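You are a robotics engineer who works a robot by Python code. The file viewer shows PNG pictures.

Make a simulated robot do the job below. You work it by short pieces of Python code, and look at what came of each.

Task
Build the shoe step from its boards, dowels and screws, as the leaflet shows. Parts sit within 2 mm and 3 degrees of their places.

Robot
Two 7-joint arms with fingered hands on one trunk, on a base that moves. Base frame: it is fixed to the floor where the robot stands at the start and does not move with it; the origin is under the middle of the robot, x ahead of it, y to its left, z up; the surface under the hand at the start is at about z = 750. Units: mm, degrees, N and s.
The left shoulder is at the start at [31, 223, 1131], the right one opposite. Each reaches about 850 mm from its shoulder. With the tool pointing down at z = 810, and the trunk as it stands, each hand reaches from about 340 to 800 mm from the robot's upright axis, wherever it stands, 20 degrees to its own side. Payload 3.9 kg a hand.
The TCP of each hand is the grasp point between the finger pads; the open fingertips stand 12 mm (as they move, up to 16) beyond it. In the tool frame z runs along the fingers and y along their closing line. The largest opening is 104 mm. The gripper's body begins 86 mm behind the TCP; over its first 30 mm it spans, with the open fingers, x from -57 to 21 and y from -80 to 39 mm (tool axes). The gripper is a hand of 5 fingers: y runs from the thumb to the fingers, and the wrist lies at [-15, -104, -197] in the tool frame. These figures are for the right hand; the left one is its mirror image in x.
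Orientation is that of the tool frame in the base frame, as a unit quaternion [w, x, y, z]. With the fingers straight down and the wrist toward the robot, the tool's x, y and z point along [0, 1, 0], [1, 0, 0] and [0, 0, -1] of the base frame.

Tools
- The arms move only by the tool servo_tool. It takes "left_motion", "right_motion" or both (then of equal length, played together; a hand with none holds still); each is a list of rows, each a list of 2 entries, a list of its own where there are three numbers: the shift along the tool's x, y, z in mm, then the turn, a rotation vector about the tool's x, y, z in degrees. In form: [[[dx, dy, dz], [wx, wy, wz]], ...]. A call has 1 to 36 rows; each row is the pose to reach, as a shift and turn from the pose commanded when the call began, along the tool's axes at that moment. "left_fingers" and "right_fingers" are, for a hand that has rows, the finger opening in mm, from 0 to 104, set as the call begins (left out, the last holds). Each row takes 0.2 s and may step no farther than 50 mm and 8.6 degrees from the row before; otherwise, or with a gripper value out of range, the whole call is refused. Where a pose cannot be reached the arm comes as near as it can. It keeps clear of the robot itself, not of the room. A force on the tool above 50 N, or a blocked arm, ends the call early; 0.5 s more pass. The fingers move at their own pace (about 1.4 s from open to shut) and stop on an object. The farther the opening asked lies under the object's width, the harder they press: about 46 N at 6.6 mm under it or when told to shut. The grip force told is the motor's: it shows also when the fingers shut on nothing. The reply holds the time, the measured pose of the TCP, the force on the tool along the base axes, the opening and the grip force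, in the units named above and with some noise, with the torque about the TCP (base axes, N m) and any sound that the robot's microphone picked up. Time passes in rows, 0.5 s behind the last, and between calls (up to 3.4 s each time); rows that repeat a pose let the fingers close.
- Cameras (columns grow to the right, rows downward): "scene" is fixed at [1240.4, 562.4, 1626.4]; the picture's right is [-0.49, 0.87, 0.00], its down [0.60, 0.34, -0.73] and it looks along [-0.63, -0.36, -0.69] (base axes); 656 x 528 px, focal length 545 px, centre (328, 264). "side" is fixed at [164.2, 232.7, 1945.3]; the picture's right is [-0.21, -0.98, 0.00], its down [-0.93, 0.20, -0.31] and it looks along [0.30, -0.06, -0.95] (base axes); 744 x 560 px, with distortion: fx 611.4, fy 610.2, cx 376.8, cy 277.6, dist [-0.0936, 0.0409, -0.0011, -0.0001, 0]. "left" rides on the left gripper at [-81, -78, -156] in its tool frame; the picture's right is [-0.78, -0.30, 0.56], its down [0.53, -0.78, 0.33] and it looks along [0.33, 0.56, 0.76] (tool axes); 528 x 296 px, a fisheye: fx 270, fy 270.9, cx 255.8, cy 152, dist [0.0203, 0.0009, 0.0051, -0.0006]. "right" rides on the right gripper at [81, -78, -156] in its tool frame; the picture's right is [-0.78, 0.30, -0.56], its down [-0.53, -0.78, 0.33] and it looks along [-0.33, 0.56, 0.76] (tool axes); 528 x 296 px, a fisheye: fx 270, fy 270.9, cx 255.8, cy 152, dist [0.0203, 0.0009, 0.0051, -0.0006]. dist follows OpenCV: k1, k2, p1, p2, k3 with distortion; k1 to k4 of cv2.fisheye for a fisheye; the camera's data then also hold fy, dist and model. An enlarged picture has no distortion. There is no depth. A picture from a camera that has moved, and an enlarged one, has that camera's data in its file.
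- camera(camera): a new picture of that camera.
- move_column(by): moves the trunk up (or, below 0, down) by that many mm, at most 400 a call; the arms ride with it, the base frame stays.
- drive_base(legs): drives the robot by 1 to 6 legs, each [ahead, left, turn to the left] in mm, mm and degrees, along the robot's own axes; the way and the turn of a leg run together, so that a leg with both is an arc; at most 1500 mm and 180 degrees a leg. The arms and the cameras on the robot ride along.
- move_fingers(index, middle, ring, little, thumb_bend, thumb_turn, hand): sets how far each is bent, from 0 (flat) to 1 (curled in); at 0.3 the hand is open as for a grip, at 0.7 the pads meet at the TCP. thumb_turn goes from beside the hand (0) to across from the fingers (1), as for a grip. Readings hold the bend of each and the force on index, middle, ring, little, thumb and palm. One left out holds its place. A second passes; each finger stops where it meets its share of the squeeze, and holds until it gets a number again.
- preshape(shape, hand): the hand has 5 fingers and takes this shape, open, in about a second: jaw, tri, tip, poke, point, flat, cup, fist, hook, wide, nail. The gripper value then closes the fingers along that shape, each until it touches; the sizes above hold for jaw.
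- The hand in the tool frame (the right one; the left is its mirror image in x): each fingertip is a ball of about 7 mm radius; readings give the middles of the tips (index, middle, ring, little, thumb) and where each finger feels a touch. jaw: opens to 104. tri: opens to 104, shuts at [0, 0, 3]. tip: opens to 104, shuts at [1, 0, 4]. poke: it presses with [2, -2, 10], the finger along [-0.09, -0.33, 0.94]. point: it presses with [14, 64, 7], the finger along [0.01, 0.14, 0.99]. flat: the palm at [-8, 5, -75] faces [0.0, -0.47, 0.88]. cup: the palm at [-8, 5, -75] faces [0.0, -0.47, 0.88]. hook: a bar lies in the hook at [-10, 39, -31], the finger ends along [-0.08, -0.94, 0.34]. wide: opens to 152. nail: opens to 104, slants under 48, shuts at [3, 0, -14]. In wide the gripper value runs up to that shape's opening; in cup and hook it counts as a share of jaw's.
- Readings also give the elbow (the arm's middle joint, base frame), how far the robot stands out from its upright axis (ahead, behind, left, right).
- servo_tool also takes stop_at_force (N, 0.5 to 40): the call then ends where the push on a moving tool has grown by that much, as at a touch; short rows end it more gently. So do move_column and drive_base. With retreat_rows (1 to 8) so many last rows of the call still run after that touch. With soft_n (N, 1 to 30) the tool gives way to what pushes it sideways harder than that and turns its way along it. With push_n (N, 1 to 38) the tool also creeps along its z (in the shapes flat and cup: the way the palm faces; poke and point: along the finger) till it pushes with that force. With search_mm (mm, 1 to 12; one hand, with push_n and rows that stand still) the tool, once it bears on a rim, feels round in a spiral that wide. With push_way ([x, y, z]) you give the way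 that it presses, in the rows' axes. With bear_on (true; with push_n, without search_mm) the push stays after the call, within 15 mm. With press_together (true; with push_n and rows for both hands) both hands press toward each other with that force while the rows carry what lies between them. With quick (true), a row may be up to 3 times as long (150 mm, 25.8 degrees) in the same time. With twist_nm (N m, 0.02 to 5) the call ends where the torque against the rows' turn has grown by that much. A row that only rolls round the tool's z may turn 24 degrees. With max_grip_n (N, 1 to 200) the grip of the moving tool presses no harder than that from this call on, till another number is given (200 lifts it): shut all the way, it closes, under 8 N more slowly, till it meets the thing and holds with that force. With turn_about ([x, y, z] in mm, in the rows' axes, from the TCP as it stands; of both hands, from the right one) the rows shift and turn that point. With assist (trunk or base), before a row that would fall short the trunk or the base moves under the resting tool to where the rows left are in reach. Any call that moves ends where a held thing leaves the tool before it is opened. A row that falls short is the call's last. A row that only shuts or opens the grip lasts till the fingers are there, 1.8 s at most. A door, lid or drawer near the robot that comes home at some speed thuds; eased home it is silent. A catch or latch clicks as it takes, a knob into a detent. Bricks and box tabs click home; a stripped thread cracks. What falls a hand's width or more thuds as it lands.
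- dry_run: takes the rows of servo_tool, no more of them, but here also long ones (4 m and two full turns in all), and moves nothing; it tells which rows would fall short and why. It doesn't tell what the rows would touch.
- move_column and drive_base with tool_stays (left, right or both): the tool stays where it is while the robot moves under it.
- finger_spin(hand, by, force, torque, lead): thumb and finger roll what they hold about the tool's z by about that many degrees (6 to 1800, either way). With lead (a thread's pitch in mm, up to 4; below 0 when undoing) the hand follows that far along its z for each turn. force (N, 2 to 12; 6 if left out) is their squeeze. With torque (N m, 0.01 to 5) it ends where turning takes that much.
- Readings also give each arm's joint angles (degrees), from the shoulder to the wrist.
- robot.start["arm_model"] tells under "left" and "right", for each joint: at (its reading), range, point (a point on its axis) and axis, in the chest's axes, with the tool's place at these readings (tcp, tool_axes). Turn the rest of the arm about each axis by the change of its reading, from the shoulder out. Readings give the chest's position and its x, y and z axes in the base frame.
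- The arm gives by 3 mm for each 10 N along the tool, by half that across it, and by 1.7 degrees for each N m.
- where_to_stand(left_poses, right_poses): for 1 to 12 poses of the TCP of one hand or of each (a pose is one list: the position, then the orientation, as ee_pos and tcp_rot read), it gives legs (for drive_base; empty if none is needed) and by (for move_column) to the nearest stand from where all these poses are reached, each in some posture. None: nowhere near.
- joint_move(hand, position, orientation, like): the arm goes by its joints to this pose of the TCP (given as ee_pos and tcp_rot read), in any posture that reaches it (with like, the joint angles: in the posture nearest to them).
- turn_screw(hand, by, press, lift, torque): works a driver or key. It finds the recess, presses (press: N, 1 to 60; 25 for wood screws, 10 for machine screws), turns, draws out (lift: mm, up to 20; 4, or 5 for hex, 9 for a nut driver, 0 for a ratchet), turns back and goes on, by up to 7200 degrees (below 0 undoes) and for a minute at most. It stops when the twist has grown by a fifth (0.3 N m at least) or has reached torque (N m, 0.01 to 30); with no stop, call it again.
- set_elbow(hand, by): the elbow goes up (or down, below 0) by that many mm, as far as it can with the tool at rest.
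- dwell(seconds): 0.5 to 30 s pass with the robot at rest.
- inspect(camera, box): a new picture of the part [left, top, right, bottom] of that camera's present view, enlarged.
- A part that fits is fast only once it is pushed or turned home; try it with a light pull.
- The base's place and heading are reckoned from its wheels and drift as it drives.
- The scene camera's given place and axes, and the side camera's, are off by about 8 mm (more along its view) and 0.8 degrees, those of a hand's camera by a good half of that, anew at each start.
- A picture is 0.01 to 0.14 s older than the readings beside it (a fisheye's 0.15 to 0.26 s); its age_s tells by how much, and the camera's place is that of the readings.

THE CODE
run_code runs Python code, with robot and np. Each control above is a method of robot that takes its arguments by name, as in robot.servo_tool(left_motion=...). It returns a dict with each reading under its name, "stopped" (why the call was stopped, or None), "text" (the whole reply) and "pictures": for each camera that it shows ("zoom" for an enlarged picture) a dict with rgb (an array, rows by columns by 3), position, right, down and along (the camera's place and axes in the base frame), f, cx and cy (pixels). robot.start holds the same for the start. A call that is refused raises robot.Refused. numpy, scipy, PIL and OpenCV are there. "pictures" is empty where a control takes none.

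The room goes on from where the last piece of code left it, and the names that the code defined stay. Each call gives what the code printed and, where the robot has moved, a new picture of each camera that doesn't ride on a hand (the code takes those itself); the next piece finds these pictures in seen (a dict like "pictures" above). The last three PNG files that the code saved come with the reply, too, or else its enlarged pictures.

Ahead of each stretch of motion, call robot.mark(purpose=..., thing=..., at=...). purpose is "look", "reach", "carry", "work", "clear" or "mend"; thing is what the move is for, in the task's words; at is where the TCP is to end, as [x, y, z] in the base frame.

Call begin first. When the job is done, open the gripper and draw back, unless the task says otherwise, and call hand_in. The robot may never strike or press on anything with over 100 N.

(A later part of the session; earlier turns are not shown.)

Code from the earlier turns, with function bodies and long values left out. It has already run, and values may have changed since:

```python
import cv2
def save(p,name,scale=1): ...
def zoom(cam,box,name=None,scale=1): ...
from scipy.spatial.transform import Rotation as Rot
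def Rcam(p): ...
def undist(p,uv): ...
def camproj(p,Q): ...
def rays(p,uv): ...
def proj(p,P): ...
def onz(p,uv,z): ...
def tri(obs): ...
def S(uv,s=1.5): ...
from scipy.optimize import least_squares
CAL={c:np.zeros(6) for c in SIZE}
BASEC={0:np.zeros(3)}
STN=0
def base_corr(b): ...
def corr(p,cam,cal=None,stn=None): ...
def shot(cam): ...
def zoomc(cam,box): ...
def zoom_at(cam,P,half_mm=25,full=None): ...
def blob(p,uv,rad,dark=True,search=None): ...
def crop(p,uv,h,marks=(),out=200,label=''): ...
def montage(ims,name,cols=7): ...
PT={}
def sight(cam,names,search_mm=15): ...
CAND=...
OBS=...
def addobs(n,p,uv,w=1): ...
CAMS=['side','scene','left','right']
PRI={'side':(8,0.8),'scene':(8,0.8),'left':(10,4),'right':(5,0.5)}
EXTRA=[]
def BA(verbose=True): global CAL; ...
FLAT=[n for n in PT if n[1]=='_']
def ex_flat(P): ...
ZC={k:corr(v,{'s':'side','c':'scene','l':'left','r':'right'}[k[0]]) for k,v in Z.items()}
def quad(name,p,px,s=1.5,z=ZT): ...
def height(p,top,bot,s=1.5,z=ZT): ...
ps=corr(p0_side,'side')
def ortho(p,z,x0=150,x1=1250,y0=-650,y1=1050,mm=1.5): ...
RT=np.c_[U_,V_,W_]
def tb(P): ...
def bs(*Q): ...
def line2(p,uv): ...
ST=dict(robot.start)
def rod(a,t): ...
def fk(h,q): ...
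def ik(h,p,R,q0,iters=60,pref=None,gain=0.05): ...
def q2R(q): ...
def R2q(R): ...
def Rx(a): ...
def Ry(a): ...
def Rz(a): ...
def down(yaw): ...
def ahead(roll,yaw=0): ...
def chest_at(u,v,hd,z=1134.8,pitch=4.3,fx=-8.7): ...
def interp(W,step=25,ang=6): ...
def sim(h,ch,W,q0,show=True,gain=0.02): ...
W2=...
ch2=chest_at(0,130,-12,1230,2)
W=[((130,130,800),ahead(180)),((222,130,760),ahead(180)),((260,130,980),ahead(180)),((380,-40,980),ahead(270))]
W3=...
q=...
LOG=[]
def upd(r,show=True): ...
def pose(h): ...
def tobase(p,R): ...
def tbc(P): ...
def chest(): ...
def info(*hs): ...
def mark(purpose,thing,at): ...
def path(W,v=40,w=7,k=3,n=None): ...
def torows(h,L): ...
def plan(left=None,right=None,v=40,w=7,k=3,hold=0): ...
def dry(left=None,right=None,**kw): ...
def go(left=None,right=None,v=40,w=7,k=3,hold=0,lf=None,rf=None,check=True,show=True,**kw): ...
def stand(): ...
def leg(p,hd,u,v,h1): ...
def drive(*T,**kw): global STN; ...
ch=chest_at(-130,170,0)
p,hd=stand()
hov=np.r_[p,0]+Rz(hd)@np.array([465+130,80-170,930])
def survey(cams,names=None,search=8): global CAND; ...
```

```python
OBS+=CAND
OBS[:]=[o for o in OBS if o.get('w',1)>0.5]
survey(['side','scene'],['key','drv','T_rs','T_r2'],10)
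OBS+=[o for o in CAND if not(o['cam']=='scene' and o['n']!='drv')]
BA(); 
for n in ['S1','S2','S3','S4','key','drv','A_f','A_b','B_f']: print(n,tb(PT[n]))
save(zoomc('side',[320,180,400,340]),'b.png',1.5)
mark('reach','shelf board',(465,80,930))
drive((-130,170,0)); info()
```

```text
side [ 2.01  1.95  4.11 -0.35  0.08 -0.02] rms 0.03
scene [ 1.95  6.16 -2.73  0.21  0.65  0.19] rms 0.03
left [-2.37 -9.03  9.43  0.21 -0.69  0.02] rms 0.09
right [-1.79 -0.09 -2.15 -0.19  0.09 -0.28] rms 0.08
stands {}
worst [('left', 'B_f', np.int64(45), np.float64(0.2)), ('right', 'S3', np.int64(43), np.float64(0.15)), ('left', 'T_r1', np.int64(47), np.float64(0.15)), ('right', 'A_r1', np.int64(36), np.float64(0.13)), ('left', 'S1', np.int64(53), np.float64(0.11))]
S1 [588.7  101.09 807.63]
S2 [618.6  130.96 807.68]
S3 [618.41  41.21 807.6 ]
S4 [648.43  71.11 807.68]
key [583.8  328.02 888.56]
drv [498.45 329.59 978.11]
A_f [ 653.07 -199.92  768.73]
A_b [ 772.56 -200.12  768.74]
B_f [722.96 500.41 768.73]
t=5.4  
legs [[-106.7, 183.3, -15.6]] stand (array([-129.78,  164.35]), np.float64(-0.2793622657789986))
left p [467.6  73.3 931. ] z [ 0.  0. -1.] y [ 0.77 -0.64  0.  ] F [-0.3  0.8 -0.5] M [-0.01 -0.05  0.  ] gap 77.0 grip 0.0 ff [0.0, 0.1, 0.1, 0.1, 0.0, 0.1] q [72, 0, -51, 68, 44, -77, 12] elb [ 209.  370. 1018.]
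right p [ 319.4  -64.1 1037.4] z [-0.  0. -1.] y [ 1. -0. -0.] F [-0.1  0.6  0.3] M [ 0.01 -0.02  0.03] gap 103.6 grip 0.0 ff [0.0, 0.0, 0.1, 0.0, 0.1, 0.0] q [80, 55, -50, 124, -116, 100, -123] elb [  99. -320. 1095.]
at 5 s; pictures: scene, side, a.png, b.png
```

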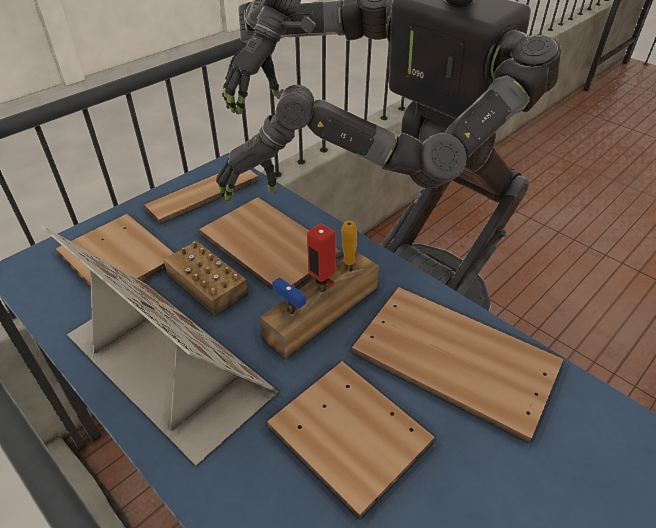

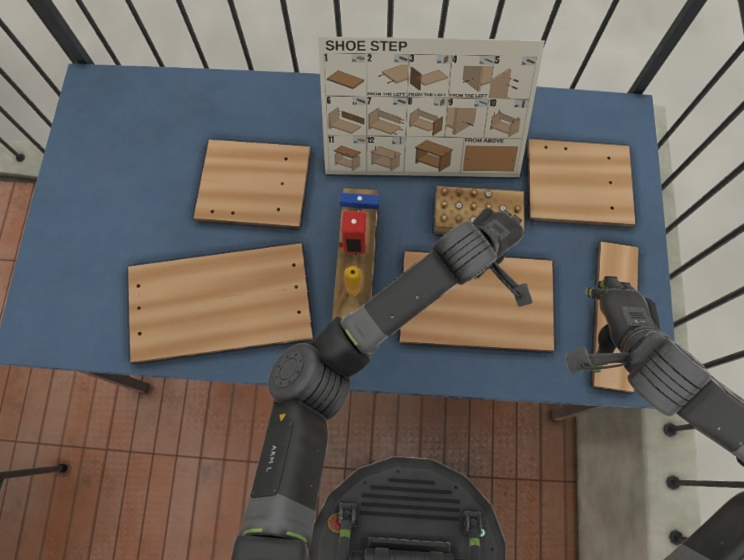

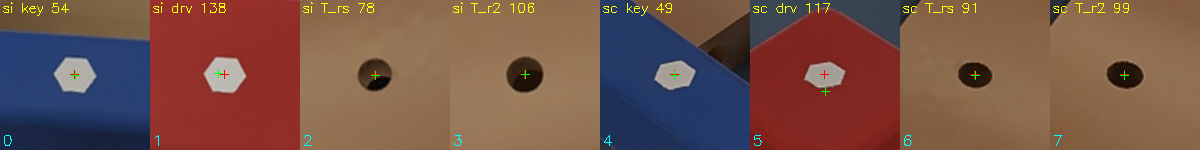

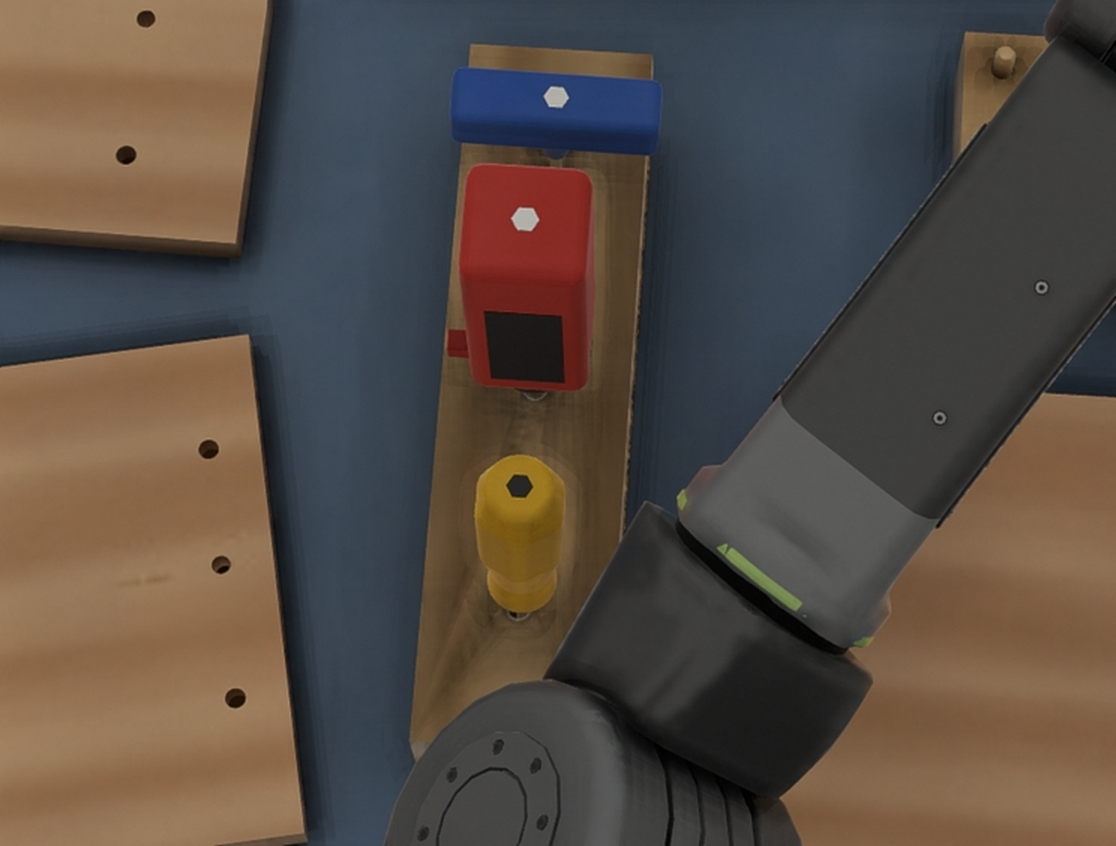

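```python
survey(['left','right'],None,10)
save(shot('right'),'b.png',2); save(shot('left'),'c.png',2)
for p,R in [((215,30,761),ahead(0)),((130,10,900),ahead(0)),((150,20,800),ahead(0))]:
    pb,Rb=tobase(p,R); print(robot.where_to_stand(right_poses=[[*map(float,pb),*R2q(Rb)]])['text'])
```

```text
legs: []
by: 0.0
legs: []
by: 0.0
legs: []
by: 0.0
at 5 s; pictures: scene, side, a.png, b.png, c.png
```

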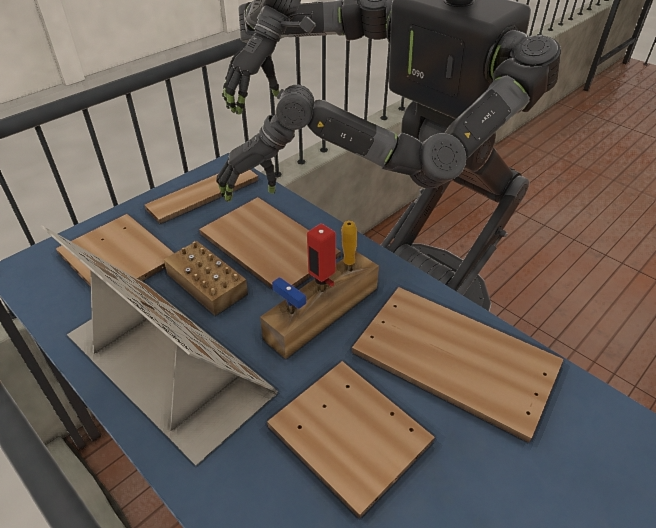

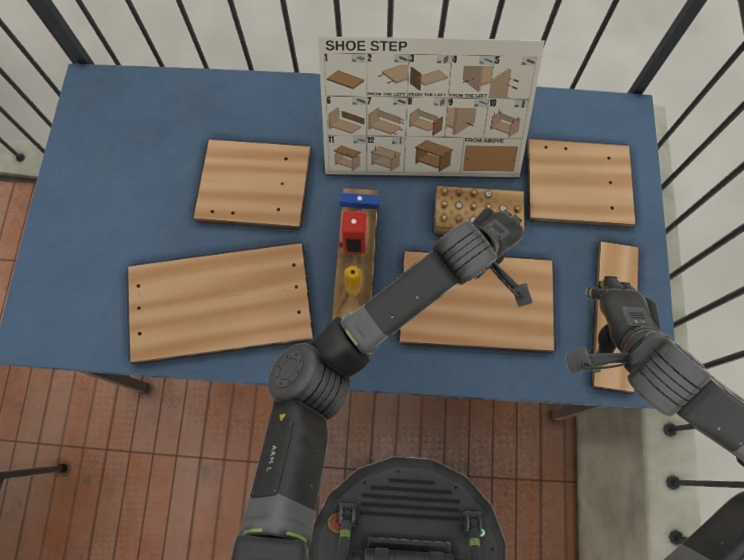

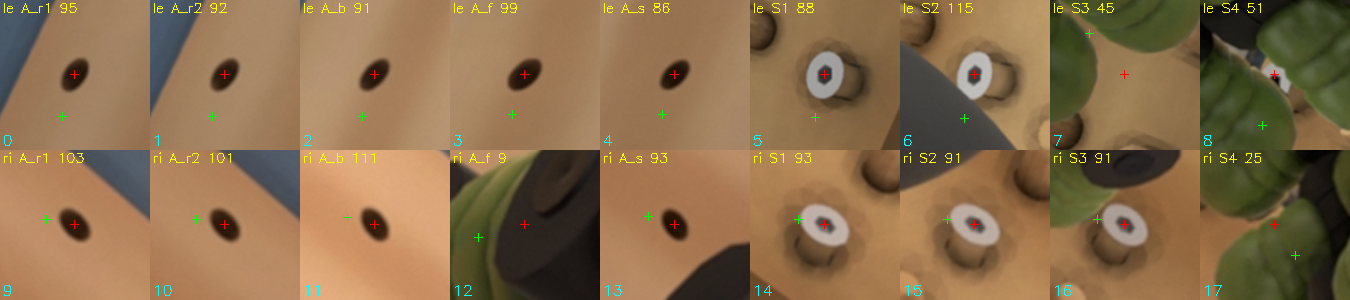

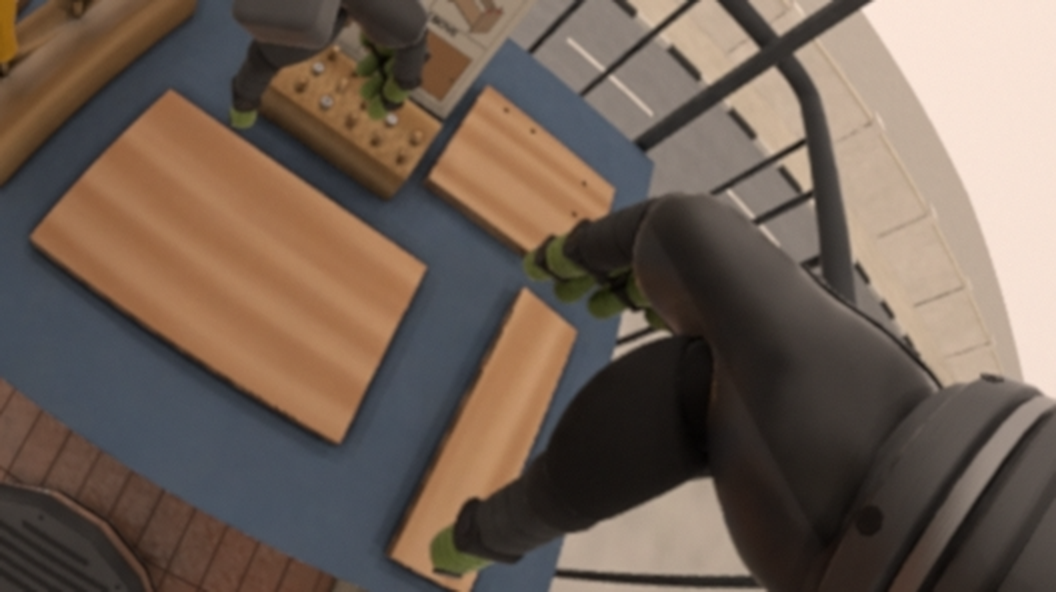

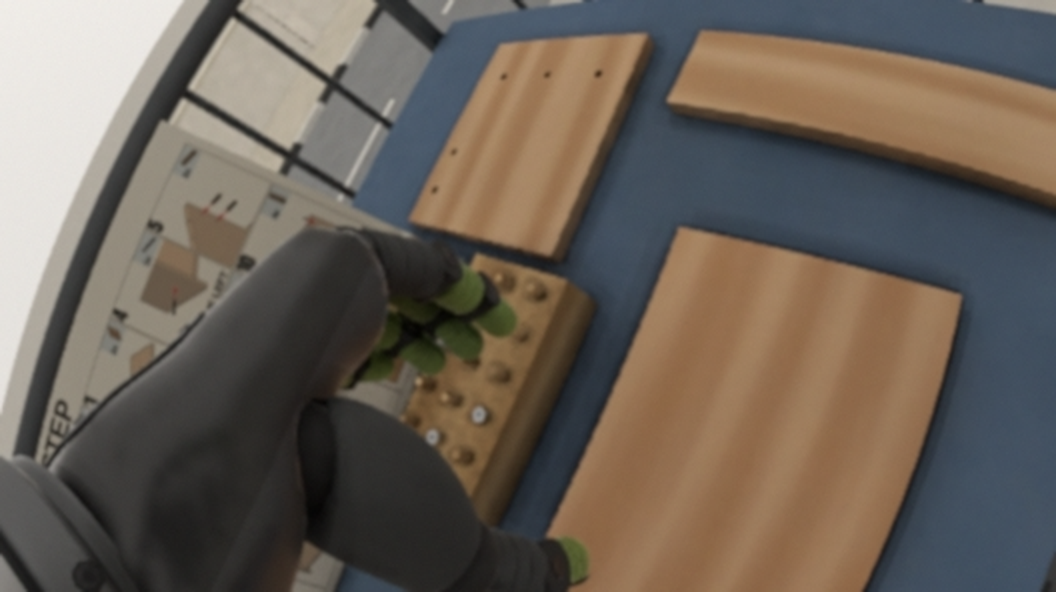

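```python
OBS+=[CAND[k] for k in [0,1,2,3,4,5,9,10,11,13,14,15]]
BA(); info(); print(stand())
def fresh(p): return corr(p['raw'],p['cam'],stn=p['stn'])
ZT=np.mean([PT[n][2] for n in FLAT]); print(ZT)
ZC={k:fresh(v) for k,v in ZC.items()}
print(tb(onz(ZC['sS'],S([(78,156),(667,191),(676,551),(59,514)]),ZT)))
print('table edge',tb(onz(ZC['sS'],S([(20,722),(500,750),(1100,787)]),ZT-16)))
# how would the right arm get to the pinch posture?
ch=chest(); q0=np.array(ST['right_joint angles'])
for tgt in [((150,-60,900),ahead(0)),((170,-120,960),ahead(0))]:
    q,e,ea,P=ik('right',(np.array(tgt[0])-ch[0])@ch[1],ch[1].T@tgt[1],(0,30,-40,110,40,70,-40),80,gain=0.02); print(q.round(0),e,ea)
    for s in np.linspace(0,1,9):
        t,R,P,A=fk('right',q0+(q-q0)*s); print('  tcp',(ch[0]+ch[1]@t).round(0),'z',(ch[1]@R[:,2]).round(2),'wrist',(ch[0]+ch[1]@P[5]).round(0),'elbow',(ch[0]+ch[1]@P[3]).round(0))
```

```text
side [ 0.81 -1.93  3.34 -0.54  0.19 -0.07] rms 0.06
scene [ 3.39  3.01 -1.88  0.11  0.55  0.21] rms 0.06
left [ -3.39 -11.52   8.37  -0.1   -0.46  -0.08] rms 0.44
right [-6.15 -6.97 -0.77 -1.02  0.63 -0.46] rms 0.60
stands {1: array([-0.02,  6.96,  0.2 ])}
worst [('right', 'S1', np.int64(72), np.float64(1.16)), ('right', 'S2', np.int64(42), np.float64(1.06)), ('left', 'S1', np.int64(67), np.float64(0.96)), ('right', 'A_r1', np.int64(36), np.float64(0.73)), ('right', 'A_r2', np.int64(37), np.float64(0.7))]
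left p [466.3  80.  931. ] z [ 0.  0. -1.] y [ 0.77 -0.64  0.  ] F [-0.3  0.8 -0.5] M [-0.01 -0.05  0.  ] gap 77.0 grip 0.0 ff [0.0, 0.1, 0.1, 0.1, 0.0, 0.1] q [72, 0, -51, 68, 44, -77, 12] elb [ 207.  376. 1018.]
right p [ 318.5  -57.8 1037.4] z [-0.  0. -1.] y [ 1. -0. -0.] F [-0.1  0.6  0.3] M [ 0.01 -0.02  0.03] gap 103.6 grip 0.0 ff [0.0, 0.0, 0.1, 0.0, 0.1, 0.0] q [80, 55, -50, 124, -116, 100, -123] elb [  99. -314. 1095.]
(array([-131.44,  169.02]), np.float64(-0.07952447259678913))
769.0524028511654
[[526.21 233.54 769.05]
 [526.64 -69.02 769.05]
 [339.71 -69.09 769.05]
 [338.77 233.6  769.05]]
table edge [[ 238.43  246.73  753.05]
 [ 239.82   13.87  753.05]
 [ 240.59 -275.36  753.05]]
[-30.  48. -36. 122.  51.  78. -49.] 2.360884497795176e-13 1.0906601572843137e-14
  tcp [ 319.  -58. 1037.] z [-0.  0. -1.] wrist [ 214.  -73. 1234.] elbow [  98. -314. 1092.]
  tcp [227.  -1. 953.] z [-0.48  0.24 -0.84] wrist [ 230.  -72. 1165.] elbow [  87. -311. 1045.]
  tcp [126.  43. 933.] z [-0.82  0.4  -0.4 ] wrist [ 231.  -72. 1093.] elbow [  65. -308. 1002.]
  tcp [ 51.  67. 964.] z [-0.87  0.46  0.18] wrist [ 216.  -72. 1023.] elbow [  32. -305.  964.]
  tcp [  26.   71. 1017.] z [-0.59  0.43  0.69] wrist [187. -72. 957.] elbow [ -10. -302.  934.]
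  tcp [  48.   55. 1056.] z [-0.08  0.32  0.94] wrist [144. -72. 899.] elbow [ -58. -298.  915.]
  tcp [  98.   24. 1052.] z [0.46 0.19 0.87] wrist [ 88. -73. 851.] elbow [-110. -295.  907.]
  tcp [142. -17. 997.] z [0.86 0.07 0.5 ] wrist [ 24. -74. 816.] elbow [-163. -292.  913.]
  tcp [150. -60. 900.] z [ 1. -0.  0.] wrist [-47. -75. 796.] elbow [-215. -288.  931.]
[-37.  64. -25. 132.  64.  82. -48.] 2.0495186137532011e-13 1.6288872730198997e-14
  tcp [ 319.  -58. 1037.] z [-0.  0. -1.] wrist [ 214.  -73. 1234.] elbow [  98. -314. 1092.]
  tcp [218. -11. 955.] z [-0.49  0.24 -0.83] wrist [ 224.  -82. 1167.] elbow [  77. -319. 1048.]
  tcp [111.  23. 942.] z [-0.83  0.41 -0.38] wrist [ 219.  -91. 1101.] elbow [  47. -323. 1011.]
  tcp [ 35.  39. 982.] z [-0.86  0.47  0.2 ] wrist [ 201.  -99. 1038.] elbow [   9. -327.  983.]
  tcp [  10.   35. 1044.] z [-0.57  0.43  0.7 ] wrist [ 171. -107.  981.] elbow [ -32. -331.  967.]
  tcp [  37.   12. 1092.] z [-0.06  0.33  0.94] wrist [ 131. -115.  934.] elbow [ -75. -335.  962.]
  tcp [  93.  -25. 1097.] z [0.47 0.2  0.86] wrist [  83. -122.  896.] elbow [-117. -339.  967.]
  tcp [ 148.  -72. 1050.] z [0.86 0.08 0.5 ] wrist [  29. -129.  870.] elbow [-154. -343.  983.]
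  tcp [ 170. -120.  960.] z [ 1. -0.  0.] wrist [ -27. -135.  856.] elbow [-184. -346. 1006.]
at 5 s; pictures: none, as the robot has not moved
```

```python
for i in range(3):
    p=robot.camera(camera='left')['pictures']['left']; print(p['position'],p['along'].round(4).tolist(),p['age_s'])
POSEERR={}
def BA(verbose=True,sp=0.3,sa=0.05):
    names=sorted({o['n'] for o in OBS}); hand=lambda o:o['cam'] in('left','right'); stns=sorted({o['stn'] for o in OBS if hand(o)}-{0})
    for o in OBS:
        if 'd' not in o: raw=o['p']['raw']; o['d']=undist(raw,o['uv'])[0]; o['R']=Rcam(raw); o['o']=np.array(raw['position'],float)
    pk=lambda o:(o['cam'],o['stn'])+tuple(np.round(o['o'],1).tolist()); poses=list(dict.fromkeys(pk(o) for o in OBS if hand(o)))
    ci=np.array([CAMS.index(o['cam']) for o in OBS]); ni=np.array([names.index(o['n']) for o in OBS]); pi=np.array([poses.index(pk(o))+1 if hand(o) else 0 for o in OBS])
    si=np.array([(stns.index(o['stn'])+1 if hand(o) and o['stn'] in stns else 0) for o in OBS])
    D=np.array([o['d'] for o in OBS]); R=np.array([o['R'] for o in OBS]); O=np.array([o['o'] for o in OBS]); W=np.array([o.get('w',1) for o in OBS])
    n1=24+3*len(stns); n2=n1+6*len(poses)
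    def un(x): return x[:24].reshape(4,6),x[24:n1].reshape(-1,3),x[n1:n2].reshape(-1,6),x[n2:].reshape(-1,3)
    def errs(x):
        c,b,e,P=un(x); cc=c[ci]+np.r_[np.zeros((1,6)),e][pi]; dR=Rot.from_rotvec(np.radians(cc[:,3:])).as_matrix()
        bc=[base_corr(np.zeros(3))]+[base_corr(q) for q in b]; Rb=np.array([q[0] for q in bc])[si]; t=np.array([q[1] for q in bc])[si]
        o=np.einsum('nij,nj->ni',Rb,O+np.einsum('nij,nj->ni',R,cc[:,:3]))+t; d=np.einsum('nij,nj->ni',Rb@R@dR,D)
        return np.cross(P[ni]-o,d)
    P0=np.array([PT[n] for n in names])
    def res(x):
        c,b,e,P=un(x); r=[(errs(x)*W[:,None]/0.1).ravel()]
        for k,cn in enumerate(CAMS): r+= [c[k,:3]/PRI[cn][0],c[k,3:]/PRI[cn][1]]
        r+=[(b/np.array([30,30,3])).ravel(),(e/np.array([sp]*3+[sa]*3)).ravel(),((P-P0)/200).ravel()]; Pd=dict(zip(names,P))
        for f in EXTRA: r.append(np.ravel(f(Pd)))
        return np.concatenate(r)
    x0=np.r_[np.concatenate([CAL[c] for c in CAMS]),np.ravel([BASEC[s] for s in stns]),np.ravel([POSEERR.get(k,np.zeros(6)) for k in poses]),P0.ravel()]
    s=least_squares(res,x0,loss='soft_l1',f_scale=3,x_scale='jac'); c,b,pe,P=un(s.x)
    for k,cn in enumerate(CAMS): CAL[cn]=c[k]
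    for k,st in enumerate(stns): BASEC[st]=b[k]
    for n,q in zip(names,P): PT[n]=q
    for k,q in zip(poses,pe): POSEERR[k]=q
    e=np.linalg.norm(errs(s.x),axis=1)
    if verbose:
        for cn in CAMS: print(cn,CAL[cn],'rms %.2f'%np.sqrt(np.mean(e[ci==CAMS.index(cn)]**2)))
        print('stands',{k:v for k,v in BASEC.items() if k>=STN-1},'cost %.0f'%s.cost); print('worst',[(OBS[k]['cam'],OBS[k]['n'],int(k),round(float(e[k]),2)) for k in np.argsort(-e)[:4]])
        for k in poses[-6:]: print('  ',k,POSEERR[k])
    return e
PRI['left']=(6,0.6)
BA(); BA(sp=1,sa=0.2);
```

```text
[ 358.3  -37.6 1085.1] [0.5932, -0.2692, -0.7587] 0.204
[ 358.3  -37.6 1085.1] [0.5932, -0.2692, -0.7587] 0.204
[ 358.3  -37.6 1085.1] [0.5932, -0.2692, -0.7587] 0.204
side [ 3.03  2.33  4.12 -0.4   0.11 -0.05] rms 0.04
scene [ 2.79  3.51 -0.08  0.19  0.61  0.18] rms 0.03
left [-1.4  -8.51  7.83  0.18 -0.64 -0.03] rms 0.05
right [-1.65  0.04 -2.29 -0.43  0.12 -0.39] rms 0.06
stands {0: array([0., 0., 0.]), 1: array([0.63, 6.13, 0.19])} cost 28
worst [('right', 'A_s', 71, 0.13), ('right', 'S1', 72, 0.1), ('right', 'A_r1', 36, 0.1), ('left', 'S1', 67, 0.1)]
   ('left', 0, 466.1, 116.6, 1145.3) [-0.02  0.01  0.01 -0.03 -0.03 -0.03]
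   ('right', 0, 373.1, -144.3, 1192.8) [-0.14 -0.19 -0.87  0.08 -0.01  0.01]
   ('left', 0, 483.9, -99.8, 1085.3) [ 0.03 -0.52  0.23  0.08  0.    0.01]
   ('left', 1, 358.3, -37.6, 1085.1) [-0.01  0.48 -0.22 -0.05  0.03  0.02]
   ('right', 1, 239.1, -48.8, 1193.5) [ 0.13  0.19  0.85 -0.08  0.01 -0.02]
side [ 3.35  3.4   3.06 -0.37  0.09 -0.06] rms 0.03
scene [ 3.02  3.66 -0.83  0.21  0.62  0.17] rms 0.03
left [-0.92 -8.13  7.45  0.2  -0.65 -0.03] rms 0.04
right [-2.11  0.88 -2.5  -0.37  0.16 -0.35] rms 0.05
stands {0: array([0., 0., 0.]), 1: array([0.96, 6.04, 0.17])} cost 12
worst [('right', 'A_r2', 37, 0.09), ('right', 'A_s', 71, 0.07), ('side', 'A_r1', 5, 0.07), ('left', 'A_s', 66, 0.06)]
   ('left', 0, 466.1, 116.6, 1145.3) [-0.16 -0.02  0.07 -0.05 -0.08 -0.04]
   ('right', 0, 373.1, -144.3, 1192.8) [-0.08 -0.19 -1.09  0.06  0.01 -0.01]
   ('left', 0, 483.9, -99.8, 1085.3) [ 0.03 -0.7   0.35  0.1  -0.02  0.02]
   ('left', 1, 358.3, -37.6, 1085.1) [ 0.1   0.5  -0.22 -0.02  0.03  0.01]
   ('right', 1, 239.1, -48.8, 1193.5) [-0.01  0.22  0.97 -0.12  0.02 -0.04]
at 5 s; pictures: none, as the robot has not moved
```

```python
BA(False,sp=0.6,sa=0.07); BA.__defaults__=(True,0.6,0.07)
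ch=chest(); q0=np.array(ST['right_joint angles'])
def jpath(h,q0,q,n=9):
    ch=chest()
    for s in np.linspace(0,1,n):
        t,R,P,A=fk(h,q0+(np.array(q)-q0)*s); print('  tcp',(ch[0]+ch[1]@t).round(0),'z',(ch[1]@R[:,2]).round(2),'y',(ch[1]@R[:,1]).round(2),'wrist',(ch[0]+ch[1]@P[5]).round(0),'elbow',(ch[0]+ch[1]@P[3]).round(0))
    return ch[0]+ch[1]@t,ch[1]@R
for q in [(-5,30,-20,112,30,25,-40),(-20,30,-20,115,25,35,-40),(-25,30,-25,105,25,50,-35)]:
    print(q); p,R=jpath('right',q0,q)
    sim('right',ch,[(p,R),((150,20,790),ahead(0)),((210,30,761),ahead(0))],q)
```

```text
(-5, 30, -20, 112, 30, 25, -40)
  tcp [ 319.  -59. 1037.] z [-0.  0. -1.] y [ 1. -0. -0.] wrist [ 215.  -73. 1234.] elbow [  99. -315. 1092.]
  tcp [265.  28. 992.] z [-0.34  0.36 -0.87] y [ 0.94  0.11 -0.32] wrist [ 233.  -70. 1191.] elbow [ 101. -304. 1052.]
  tcp [205.  96. 996.] z [-0.62  0.63 -0.47] y [ 0.74  0.27 -0.61] wrist [ 246.  -67. 1144.] elbow [  94. -293. 1010.]
  tcp [ 171.  135. 1037.] z [-0.67  0.74  0.08] y [ 0.41  0.46 -0.79] wrist [ 251.  -66. 1094.] elbow [  77. -281.  969.]
  tcp [ 179.  141. 1086.] z [-0.43  0.67  0.6 ] y [ 0.01  0.67 -0.74] wrist [ 249.  -67. 1041.] elbow [  51. -268.  931.]
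  tcp [ 225.  118. 1110.] z [0.04 0.49 0.87] y [-0.33  0.83 -0.45] wrist [238. -68. 987.] elbow [  16. -255.  897.]
  tcp [ 287.   78. 1084.] z [0.55 0.26 0.79] y [-0.47  0.88  0.04] wrist [217. -71. 933.] elbow [ -26. -241.  870.]
  tcp [ 335.   35. 1007.] z [0.91 0.11 0.41] y [-0.33  0.77  0.54] wrist [187. -75. 881.] elbow [ -74. -227.  852.]
  tcp [344.   2. 896.] z [ 0.99  0.09 -0.1 ] y [0.04 0.5  0.86] wrist [146. -81. 833.] elbow [-126. -213.  844.]
 start [ -5.  30. -20. 112.  31.  25. -41.] err 0.0 0.0 elbow [-125. -215.  845.]
  [150.  20. 790.] [-26.  20. -34.  96.  29.  76. -35.] worst 0.0 maxdq 6 elbow [-241. -156.  853.] wrist [-47.   5. 686.]
  [210.  30. 761.] [-15.  16. -34.  85.  31.  75. -32.] worst 0.0 maxdq 6 elbow [-190. -133.  826.] wrist [ 13.  15. 657.]
(-20, 30, -20, 115, 25, 35, -40)
  tcp [ 319.  -59. 1037.] z [-0.  0. -1.] y [ 1. -0. -0.] wrist [ 215.  -73. 1234.] elbow [  99. -315. 1092.]
  tcp [259.  24. 978.] z [-0.37  0.34 -0.86] y [ 0.93  0.1  -0.35] wrist [ 234.  -69. 1181.] elbow [  98. -304. 1046.]
  tcp [191.  90. 970.] z [-0.65  0.6  -0.47] y [ 0.7   0.25 -0.67] wrist [ 243.  -66. 1123.] elbow [  85. -293.  998.]
  tcp [ 147.  130. 1000.] z [-0.7   0.71  0.09] y [ 0.33  0.43 -0.84] wrist [ 241.  -64. 1062.] elbow [  60. -280.  953.]
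  tcp [ 145.  140. 1041.] z [-0.44  0.67  0.6 ] y [-0.1   0.63 -0.77] wrist [ 229.  -63. 1001.] elbow [  24. -268.  913.]
  tcp [ 179.  124. 1061.] z [0.04 0.51 0.86] y [-0.44  0.78 -0.44] wrist [204. -64. 941.] elbow [ -23. -255.  881.]
  tcp [ 230.   89. 1035.] z [0.56 0.31 0.77] y [-0.55  0.83  0.07] wrist [168. -66. 886.] elbow [ -78. -241.  861.]
  tcp [265.  46. 961.] z [0.91 0.15 0.39] y [-0.36  0.73  0.58] wrist [120. -70. 836.] elbow [-138. -227.  854.]
  tcp [261.   7. 855.] z [ 0.99  0.1  -0.12] y [0.06 0.48 0.88] wrist [ 62. -75. 795.] elbow [-200. -213.  861.]
 start [-19.  32. -22. 115.  28.  36. -43.] err 0.0 0.0 elbow [-195. -220.  864.]
  [150.  20. 790.] [-26.  20. -33.  96.  29.  76. -34.] worst 0.0 maxdq 7 elbow [-242. -156.  853.] wrist [-47.   5. 686.]
  [210.  30. 761.] [-16.  16. -34.  85.  31.  75. -32.] worst 0.0 maxdq 7 elbow [-191. -133.  826.] wrist [ 13.  15. 657.]
(-25, 30, -25, 105, 25, 50, -35)
  tcp [ 319.  -59. 1037.] z [-0.  0. -1.] y [ 1. -0. -0.] wrist [ 215.  -73. 1234.] elbow [  99. -315. 1092.]
  tcp [258.  15. 968.] z [-0.4   0.33 -0.86] y [ 0.91  0.07 -0.4 ] wrist [ 240.  -71. 1174.] elbow [  97. -304. 1043.]
  tcp [190.  77. 948.] z [-0.69  0.58 -0.44] y [ 0.64  0.19 -0.75] wrist [ 253.  -69. 1106.] elbow [  82. -292.  994.]
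  tcp [145. 117. 966.] z [-0.7   0.7   0.11] y [ 0.21  0.35 -0.91] wrist [ 252.  -67. 1034.] elbow [  54. -280.  947.]
  tcp [138. 132. 995.] z [-0.42  0.69  0.6 ] y [-0.27  0.53 -0.8 ] wrist [235. -67. 960.] elbow [  14. -267.  907.]
  tcp [ 166.  121. 1004.] z [0.08 0.56 0.82] y [-0.61  0.68 -0.4 ] wrist [201. -68. 889.] elbow [ -37. -254.  877.]
  tcp [206.  91. 971.] z [0.59 0.38 0.71] y [-0.66  0.73  0.16] wrist [151. -69. 824.] elbow [ -96. -240.  860.]
  tcp [228.  49. 893.] z [0.92 0.22 0.32] y [-0.38  0.63  0.68] wrist [ 85. -71. 769.] elbow [-160. -226.  857.]
  tcp [208.   5. 786.] z [ 0.98  0.13 -0.18] y [0.12 0.36 0.92] wrist [  6. -73. 729.] elbow [-224. -211.  871.]
 start [-23.  33. -29. 105.  30.  52. -39.] err 0.0 0.0 elbow [-213. -225.  874.]
  [150.  20. 790.] [-25.  21. -35.  96.  31.  77. -36.] worst 0.0 maxdq 5 elbow [-237. -162.  853.] wrist [-47.   5. 686.]
  [210.  30. 761.] [-15.  17. -35.  85.  32.  76. -33.] worst 0.0 maxdq 5 elbow [-187. -137.  826.] wrist [ 13.  15. 657.]
at 5 s; pictures: none, as the robot has not moved
```

```python
def jmove(h,p,R,like=None):
    pb,Rb=tobase(np.array(p,float),R); kw={} if like is None else dict(like=[float(x) for x in like])
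    r=upd(robot.joint_move(hand=h,position=[float(x) for x in pb],orientation=R2q(Rb),**kw)); info(h); return r
qd=(-25,30,-22,113,25,42,-38); p,R=jpath('right',q0,qd,5)
mark('reach','shelf board',p)
jmove('right',p,R,qd)
save(shot('right'),'a.png',2)
```

```text
tcp [ 319.  -59. 1037.] z [-0.  0. -1.] y [ 1. -0. -0.] wrist [ 215.  -73. 1234.] elbow [  99. -315. 1092.]
  tcp [185.  85. 957.] z [-0.68  0.58 -0.45] y [ 0.67  0.23 -0.71] wrist [ 245.  -66. 1112.] elbow [  82. -292.  994.]
  tcp [ 132.  137. 1019.] z [-0.44  0.67  0.61] y [-0.19  0.59 -0.79] wrist [225. -62. 980.] elbow [  14. -268.  907.]
  tcp [ 207.   92. 1008.] z [0.58 0.34 0.75] y [-0.62  0.78  0.12] wrist [150. -64. 858.] elbow [ -96. -241.  860.]
  tcp [225.  10. 829.] z [ 0.98  0.12 -0.15] y [0.09 0.41 0.91] wrist [ 25. -70. 770.] elbow [-223. -212.  871.]
Traceback (most recent call last):
  File "code24", line 7, in <module>
    jmove('right',p,R,qd)
    ~~~~~^^^^^^^^^^^^^^^^
  File "code24", line 4, in jmove
    r=upd(robot.joint_move(hand=h,position=[float(x) for x in pb],orientation=R2q(Rb),**kw)); info(h); return r
          ~~~~~~~~~~~~~~~~^^^^^^^^^^^^^^^^^^^^^^^^^^^^^^^^^^^^^^^^^^^^^^^^^^^^^^^^^^^^^^^^^
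Refused: it found no way there; nothing moved
at 5 s; pictures: scene, side
```

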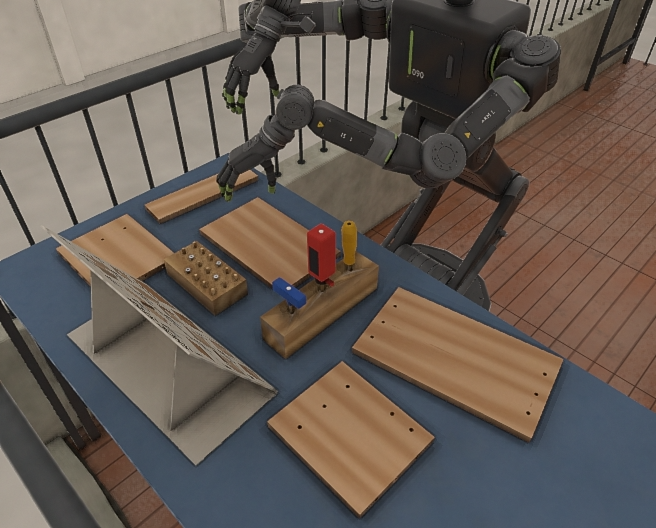

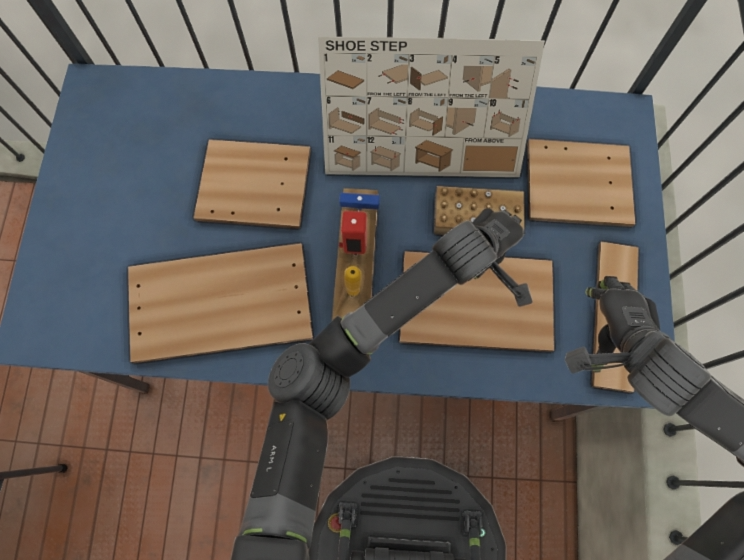

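```python
def jdev(h,q0,q,n=11):
    ch=chest(); F=[fk(h,q0+(np.array(q)-q0)*s) for s in np.linspace(0,1,n)]; T=np.array([ch[0]+ch[1]@f[0] for f in F]); d=T[-1]-T[0]; s=np.clip((T-T[0])@d/(d@d),0,1)
    return np.linalg.norm(T-T[0]-s[:,None]*d,axis=1).max(),min(T[0,2],T[-1,2])-T[:,2].min(),np.linalg.norm(T-T[0]-np.linspace(0,1,n)[:,None]*d,axis=1).max(),T[-1],ch[1]@F[-1][1],ch[0]+ch[1]@F[-1][2][3]
from scipy.optimize import minimize
def cost(q):
    dv,sk,d2,p,R,el=jdev('right',q0,q); a=np.degrees(Rot.from_matrix(R@ahead(0).T).magnitude())
    return max(0,d2-175)**2+max(0,sk-20)**2+np.sum((p-[200,30,850])**2)/400+a**2/60+max(0,15-q[5])**2*5+max(0,-290-el[1])**2+max(0,860-p[2])**2/5+max(0,q[3]-125)**2+max(0,-20-q[4])**2+max(0,-90-q[6])**2
s=minimize(cost,np.array([-10,30,-22,113,10,20,-50.]),method='Nelder-Mead',options=dict(maxfev=1500,adaptive=True)); qd=s.x; print(qd,s.fun,jdev('right',q0,qd)[:3])
p,R=jpath('right',q0,qd,7)
sim('right',chest(),[(p,R),((190,25,820),ahead(0)),((205,30,761),ahead(0))],qd);
```

```text
[-15.49  18.11 -19.9   92.8    2.26  78.77  -8.46] 15.853999311063356 (np.float64(151.85409210360473), np.float64(0.0), np.float64(175.23100499347777))
  tcp [ 319.  -59. 1037.] z [-0.  0. -1.] y [ 1. -0. -0.] wrist [ 215.  -73. 1234.] elbow [  99. -315. 1092.]
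  tcp [255.  28. 961.] z [-0.47  0.42 -0.78] y [ 0.85 -0.02 -0.52] wrist [ 255.  -67. 1163.] elbow [ 104. -293. 1028.]
  tcp [189.  95. 943.] z [-0.68  0.7  -0.21] y [ 0.37  0.09 -0.93] wrist [ 276.  -63. 1076.] elbow [  85. -268.  961.]
  tcp [156. 131. 961.] z [-0.49  0.77  0.4 ] y [-0.31  0.28 -0.91] wrist [272. -60. 977.] elbow [  42. -241.  899.]
  tcp [164. 130. 971.] z [0.02 0.68 0.73] y [-0.82  0.43 -0.38] wrist [238. -58. 875.] elbow [ -22. -212.  853.]
  tcp [191.  95. 941.] z [0.54 0.51 0.67] y [-0.84  0.38  0.39] wrist [170. -57. 778.] elbow [-101. -182.  828.]
  tcp [196.  35. 859.] z [0.87 0.34 0.35] y [-0.4   0.08  0.92] wrist [ 69. -54. 698.] elbow [-187. -150.  829.]
 start [-14.  21. -24.  93.   6.  79. -12.] err 0.0 0.0 elbow [-179. -165.  832.]
  [190.  25. 820.] [-27.  11. -23. 102.  20.  64. -27.] worst 0.0 maxdq 3 elbow [-252. -111.  846.] wrist [ -7.  10. 716.]
  [205.  30. 761.] [-19.  10. -26.  85.  22.  73. -25.] worst 0.0 maxdq 6 elbow [-212. -105.  827.] wrist [  8.  15. 657.]
at 5 s; pictures: none, as the robot has not moved
```

```python
def wclear(h,q0,q):
    ch=chest(); m=1e9
    for s in np.linspace(0,1,11):
        w=ch[0]+ch[1]@fk(h,q0+(np.array(q)-q0)*s)[2][5]; m=min(m,np.hypot(max(0,240-w[0]),max(0,w[2]-753)))
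    return m
c2=lambda q:cost(q)+max(0,115-wclear('right',q0,q))**2
s=minimize(c2,qd,method='Nelder-Mead',options=dict(maxfev=1500,adaptive=True)); qd=s.x; print(qd,s.fun,jdev('right',q0,qd)[:3],wclear('right',q0,qd))
p,R=jpath('right',q0,qd,7)
assert wclear('right',q0,qd)>105
mark('reach','shelf board',p)
jmove('right',p,R,qd)
save(shot('right'),'a.png',2)
```

```text
[-23.94  27.31 -15.87 106.25  -0.77  61.74   0.26] 19.166405796988133 (np.float64(150.42950811110885), np.float64(0.0), np.float64(175.28524941549574)) 114.93359452331147
  tcp [ 319.  -59. 1037.] z [-0.  0. -1.] y [ 1. -0. -0.] wrist [ 215.  -73. 1234.] elbow [  99. -315. 1092.]
  tcp [252.  31. 960.] z [-0.44  0.46 -0.77] y [ 0.86 -0.02 -0.5 ] wrist [ 245.  -71. 1160.] elbow [  96. -299. 1027.]
  tcp [184.  98. 945.] z [-0.62  0.76 -0.2 ] y [ 0.39  0.08 -0.92] wrist [ 255.  -71. 1074.] elbow [  69. -281.  961.]
  tcp [153. 130. 963.] z [-0.37  0.84  0.39] y [-0.29  0.29 -0.91] wrist [242. -74. 983.] elbow [  18. -262.  905.]
  tcp [162. 126. 970.] z [0.17 0.75 0.64] y [-0.79  0.49 -0.36] wrist [203. -80. 892.] elbow [ -51. -243.  865.]
  tcp [184.  90. 936.] z [0.65 0.6  0.46] y [-0.76  0.49  0.44] wrist [135. -88. 810.] elbow [-134. -222.  850.]
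  tcp [184.  31. 860.] z [0.87 0.49 0.08] y [-0.2   0.19  0.96] wrist [ 40. -99. 747.] elbow [-220. -200.  863.]
Traceback (most recent call last):
  File "code26", line 12, in <module>
    jmove('right',p,R,qd)
    ~~~~~^^^^^^^^^^^^^^^^
  File "code24", line 4, in jmove
    r=upd(robot.joint_move(hand=h,position=[float(x) for x in pb],orientation=R2q(Rb),**kw)); info(h); return r
          ~~~~~~~~~~~~~~~~^^^^^^^^^^^^^^^^^^^^^^^^^^^^^^^^^^^^^^^^^^^^^^^^^^^^^^^^^^^^^^^^^
Refused: it found no way there; nothing moved
at 5 s; pictures: scene, side
```

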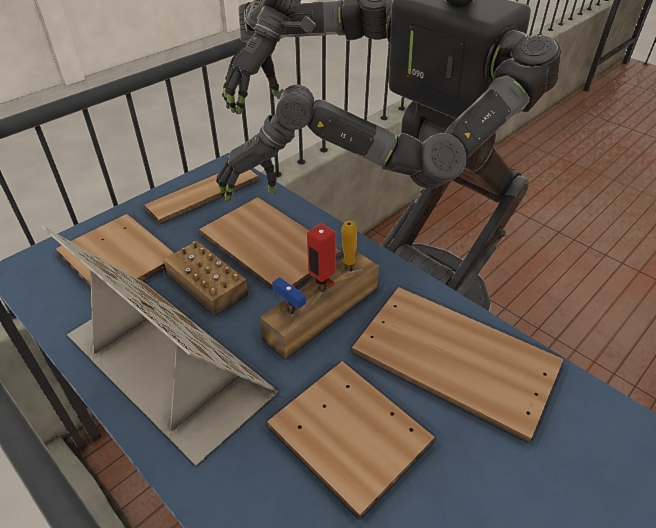

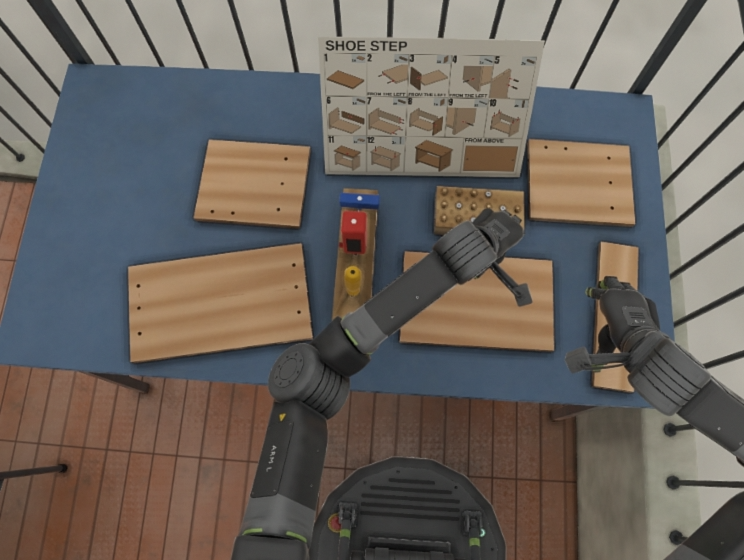

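```python
def jposes(h,Q,n=6):
    ch=chest(); W=[]
    for a_,b_ in zip(Q[:-1],Q[1:]):
        for s in np.linspace(0,1,n+1)[1:]:
            t,R,P,A=fk(h,np.array(a_)+(np.array(b_)-np.array(a_))*s); W.append((ch[0]+ch[1]@t,ch[1]@R))
    return W
dry(right=jposes('right',[q0,qd],12),v=48,w=8.4,k=2)
Q=[q0,(35,42,-38,122,-90,35,-100),(-10,30,-22,115,-5,35,-40),(-24,20,-25,100,20,65,-28)]
W=jposes('right',Q,5)
for p,R in W: print(p.round(0),R[:,2].round(2),R[:,1].round(2))
print(len(plan(right=W,v=48,w=8.4,k=2)['right']))
dry(right=W,v=48,w=8.4,k=2)
```

```text
dry 34 rows: ['right hand would fall short: row 23, 24, 25, 26, 27, 28, 29, 30, 31, 32, 33, 34 (row 23: joint 4 at its end (1 is at the shoulder); short by 4.0 mm and 183.0 degrees; another posture of the arm reaches the last pose; with assist the robot looks for a place from which the rows are in reach)']
[ 311.   13. 1003.] [-0.1   0.28 -0.96] [ 0.99  0.1  -0.07]
[292.  77. 988.] [-0.22  0.54 -0.81] [ 0.97  0.18 -0.14]
[274. 128. 991.] [-0.32  0.76 -0.56] [ 0.95  0.24 -0.21]
[ 265.  161. 1006.] [-0.35  0.91 -0.24] [ 0.92  0.28 -0.29]
[ 269.  172. 1025.] [-0.28  0.95  0.11] [ 0.88  0.3  -0.37]
[ 257.  167. 1022.] [-0.16  0.85  0.5 ] [ 0.56  0.49 -0.66]
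[ 258.  152. 1013.] [0.14 0.67 0.73] [ 0.14  0.71 -0.69]
[266. 128. 993.] [0.49 0.47 0.73] [-0.21  0.88 -0.42]
[273.  98. 959.] [0.79 0.29 0.54] [-0.38  0.93  0.05]
[272.  64. 912.] [0.95 0.19 0.23] [-0.29  0.79  0.53]
[259.  61. 893.] [0.96 0.2  0.18] [-0.27  0.69  0.68]
[245.  55. 875.] [0.97 0.19 0.14] [-0.23  0.56  0.8 ]
[230.  46. 857.] [0.98 0.17 0.11] [-0.17  0.42  0.89]
[213.  33. 837.] [0.99 0.14 0.07] [-0.11  0.27  0.96]
[194.  19. 817.] [0.99 0.1  0.04] [-0.05  0.13  0.99]
40
Traceback (most recent call last):
  File "code27", line 13, in <module>
    dry(right=W,v=48,w=8.4,k=2)
    ~~~^^^^^^^^^^^^^^^^^^^^^^^^
  File "code17", line 35, in dry
    L=plan(left,right,**kw); r=robot.dry_run(**{h+'_motion':torows(h,l) for h,l in L.items()}); print('dry',len(list(L.values())[0]),'rows:',[t for t in r['text'].split('\n') if 'fingertips' not in t]); return 'every row is in reach' in r['text']
                               ~~~~~~~~~~~~~^^^^^^^^^^^^^^^^^^^^^^^^^^^^^^^^^^^^^^^^^^^^^^^^^^
Refused: the rows must be a list of 1 to 36 entries
at 5 s; pictures: scene, side
```

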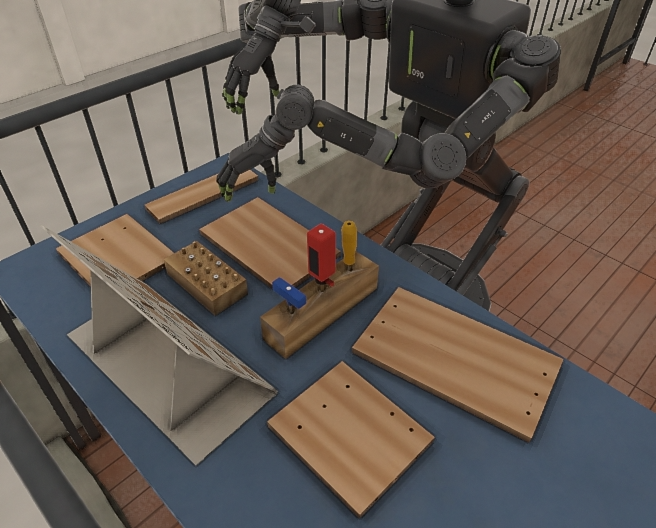

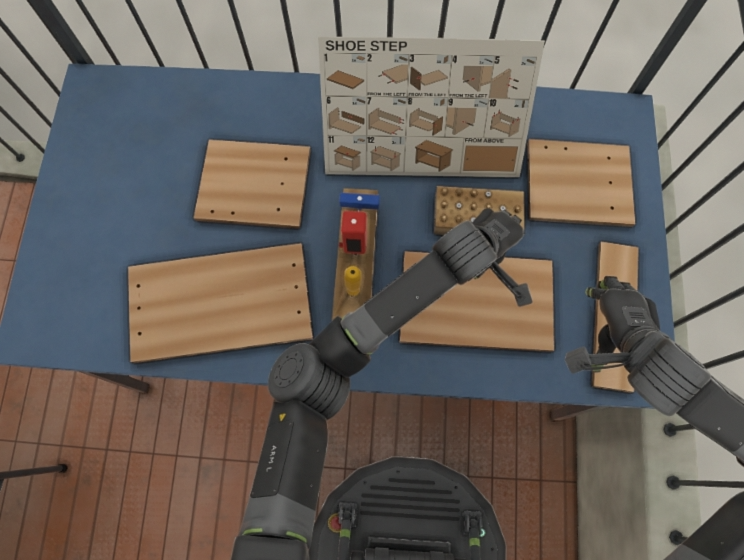

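```python
def torows(h,L):
    p0,R0=pose(h); out=[]; prev=np.zeros(3)
    for p,R in L:
        rv=np.degrees(Rot.from_matrix(R0.T@R).as_rotvec()); n=np.linalg.norm(rv)
        if n>1e-6:
            alt=rv*(n-360)/n
            if np.linalg.norm(alt-prev)<np.linalg.norm(rv-prev): rv=alt
        prev=rv; out.append([[float(x) for x in R0.T@(p-p0)],[float(x) for x in rv]])
    return out
dry(right=jposes('right',[q0,qd],12),v=48,w=8.4,k=2)
dry(right=W+[((205,30,761),ahead(0))],v=60,w=12,k=2)
```

```text
dry 34 rows: ['every row is in reach']
dry 29 rows: ['every row is in reach']
at 5 s; pictures: scene, side
```

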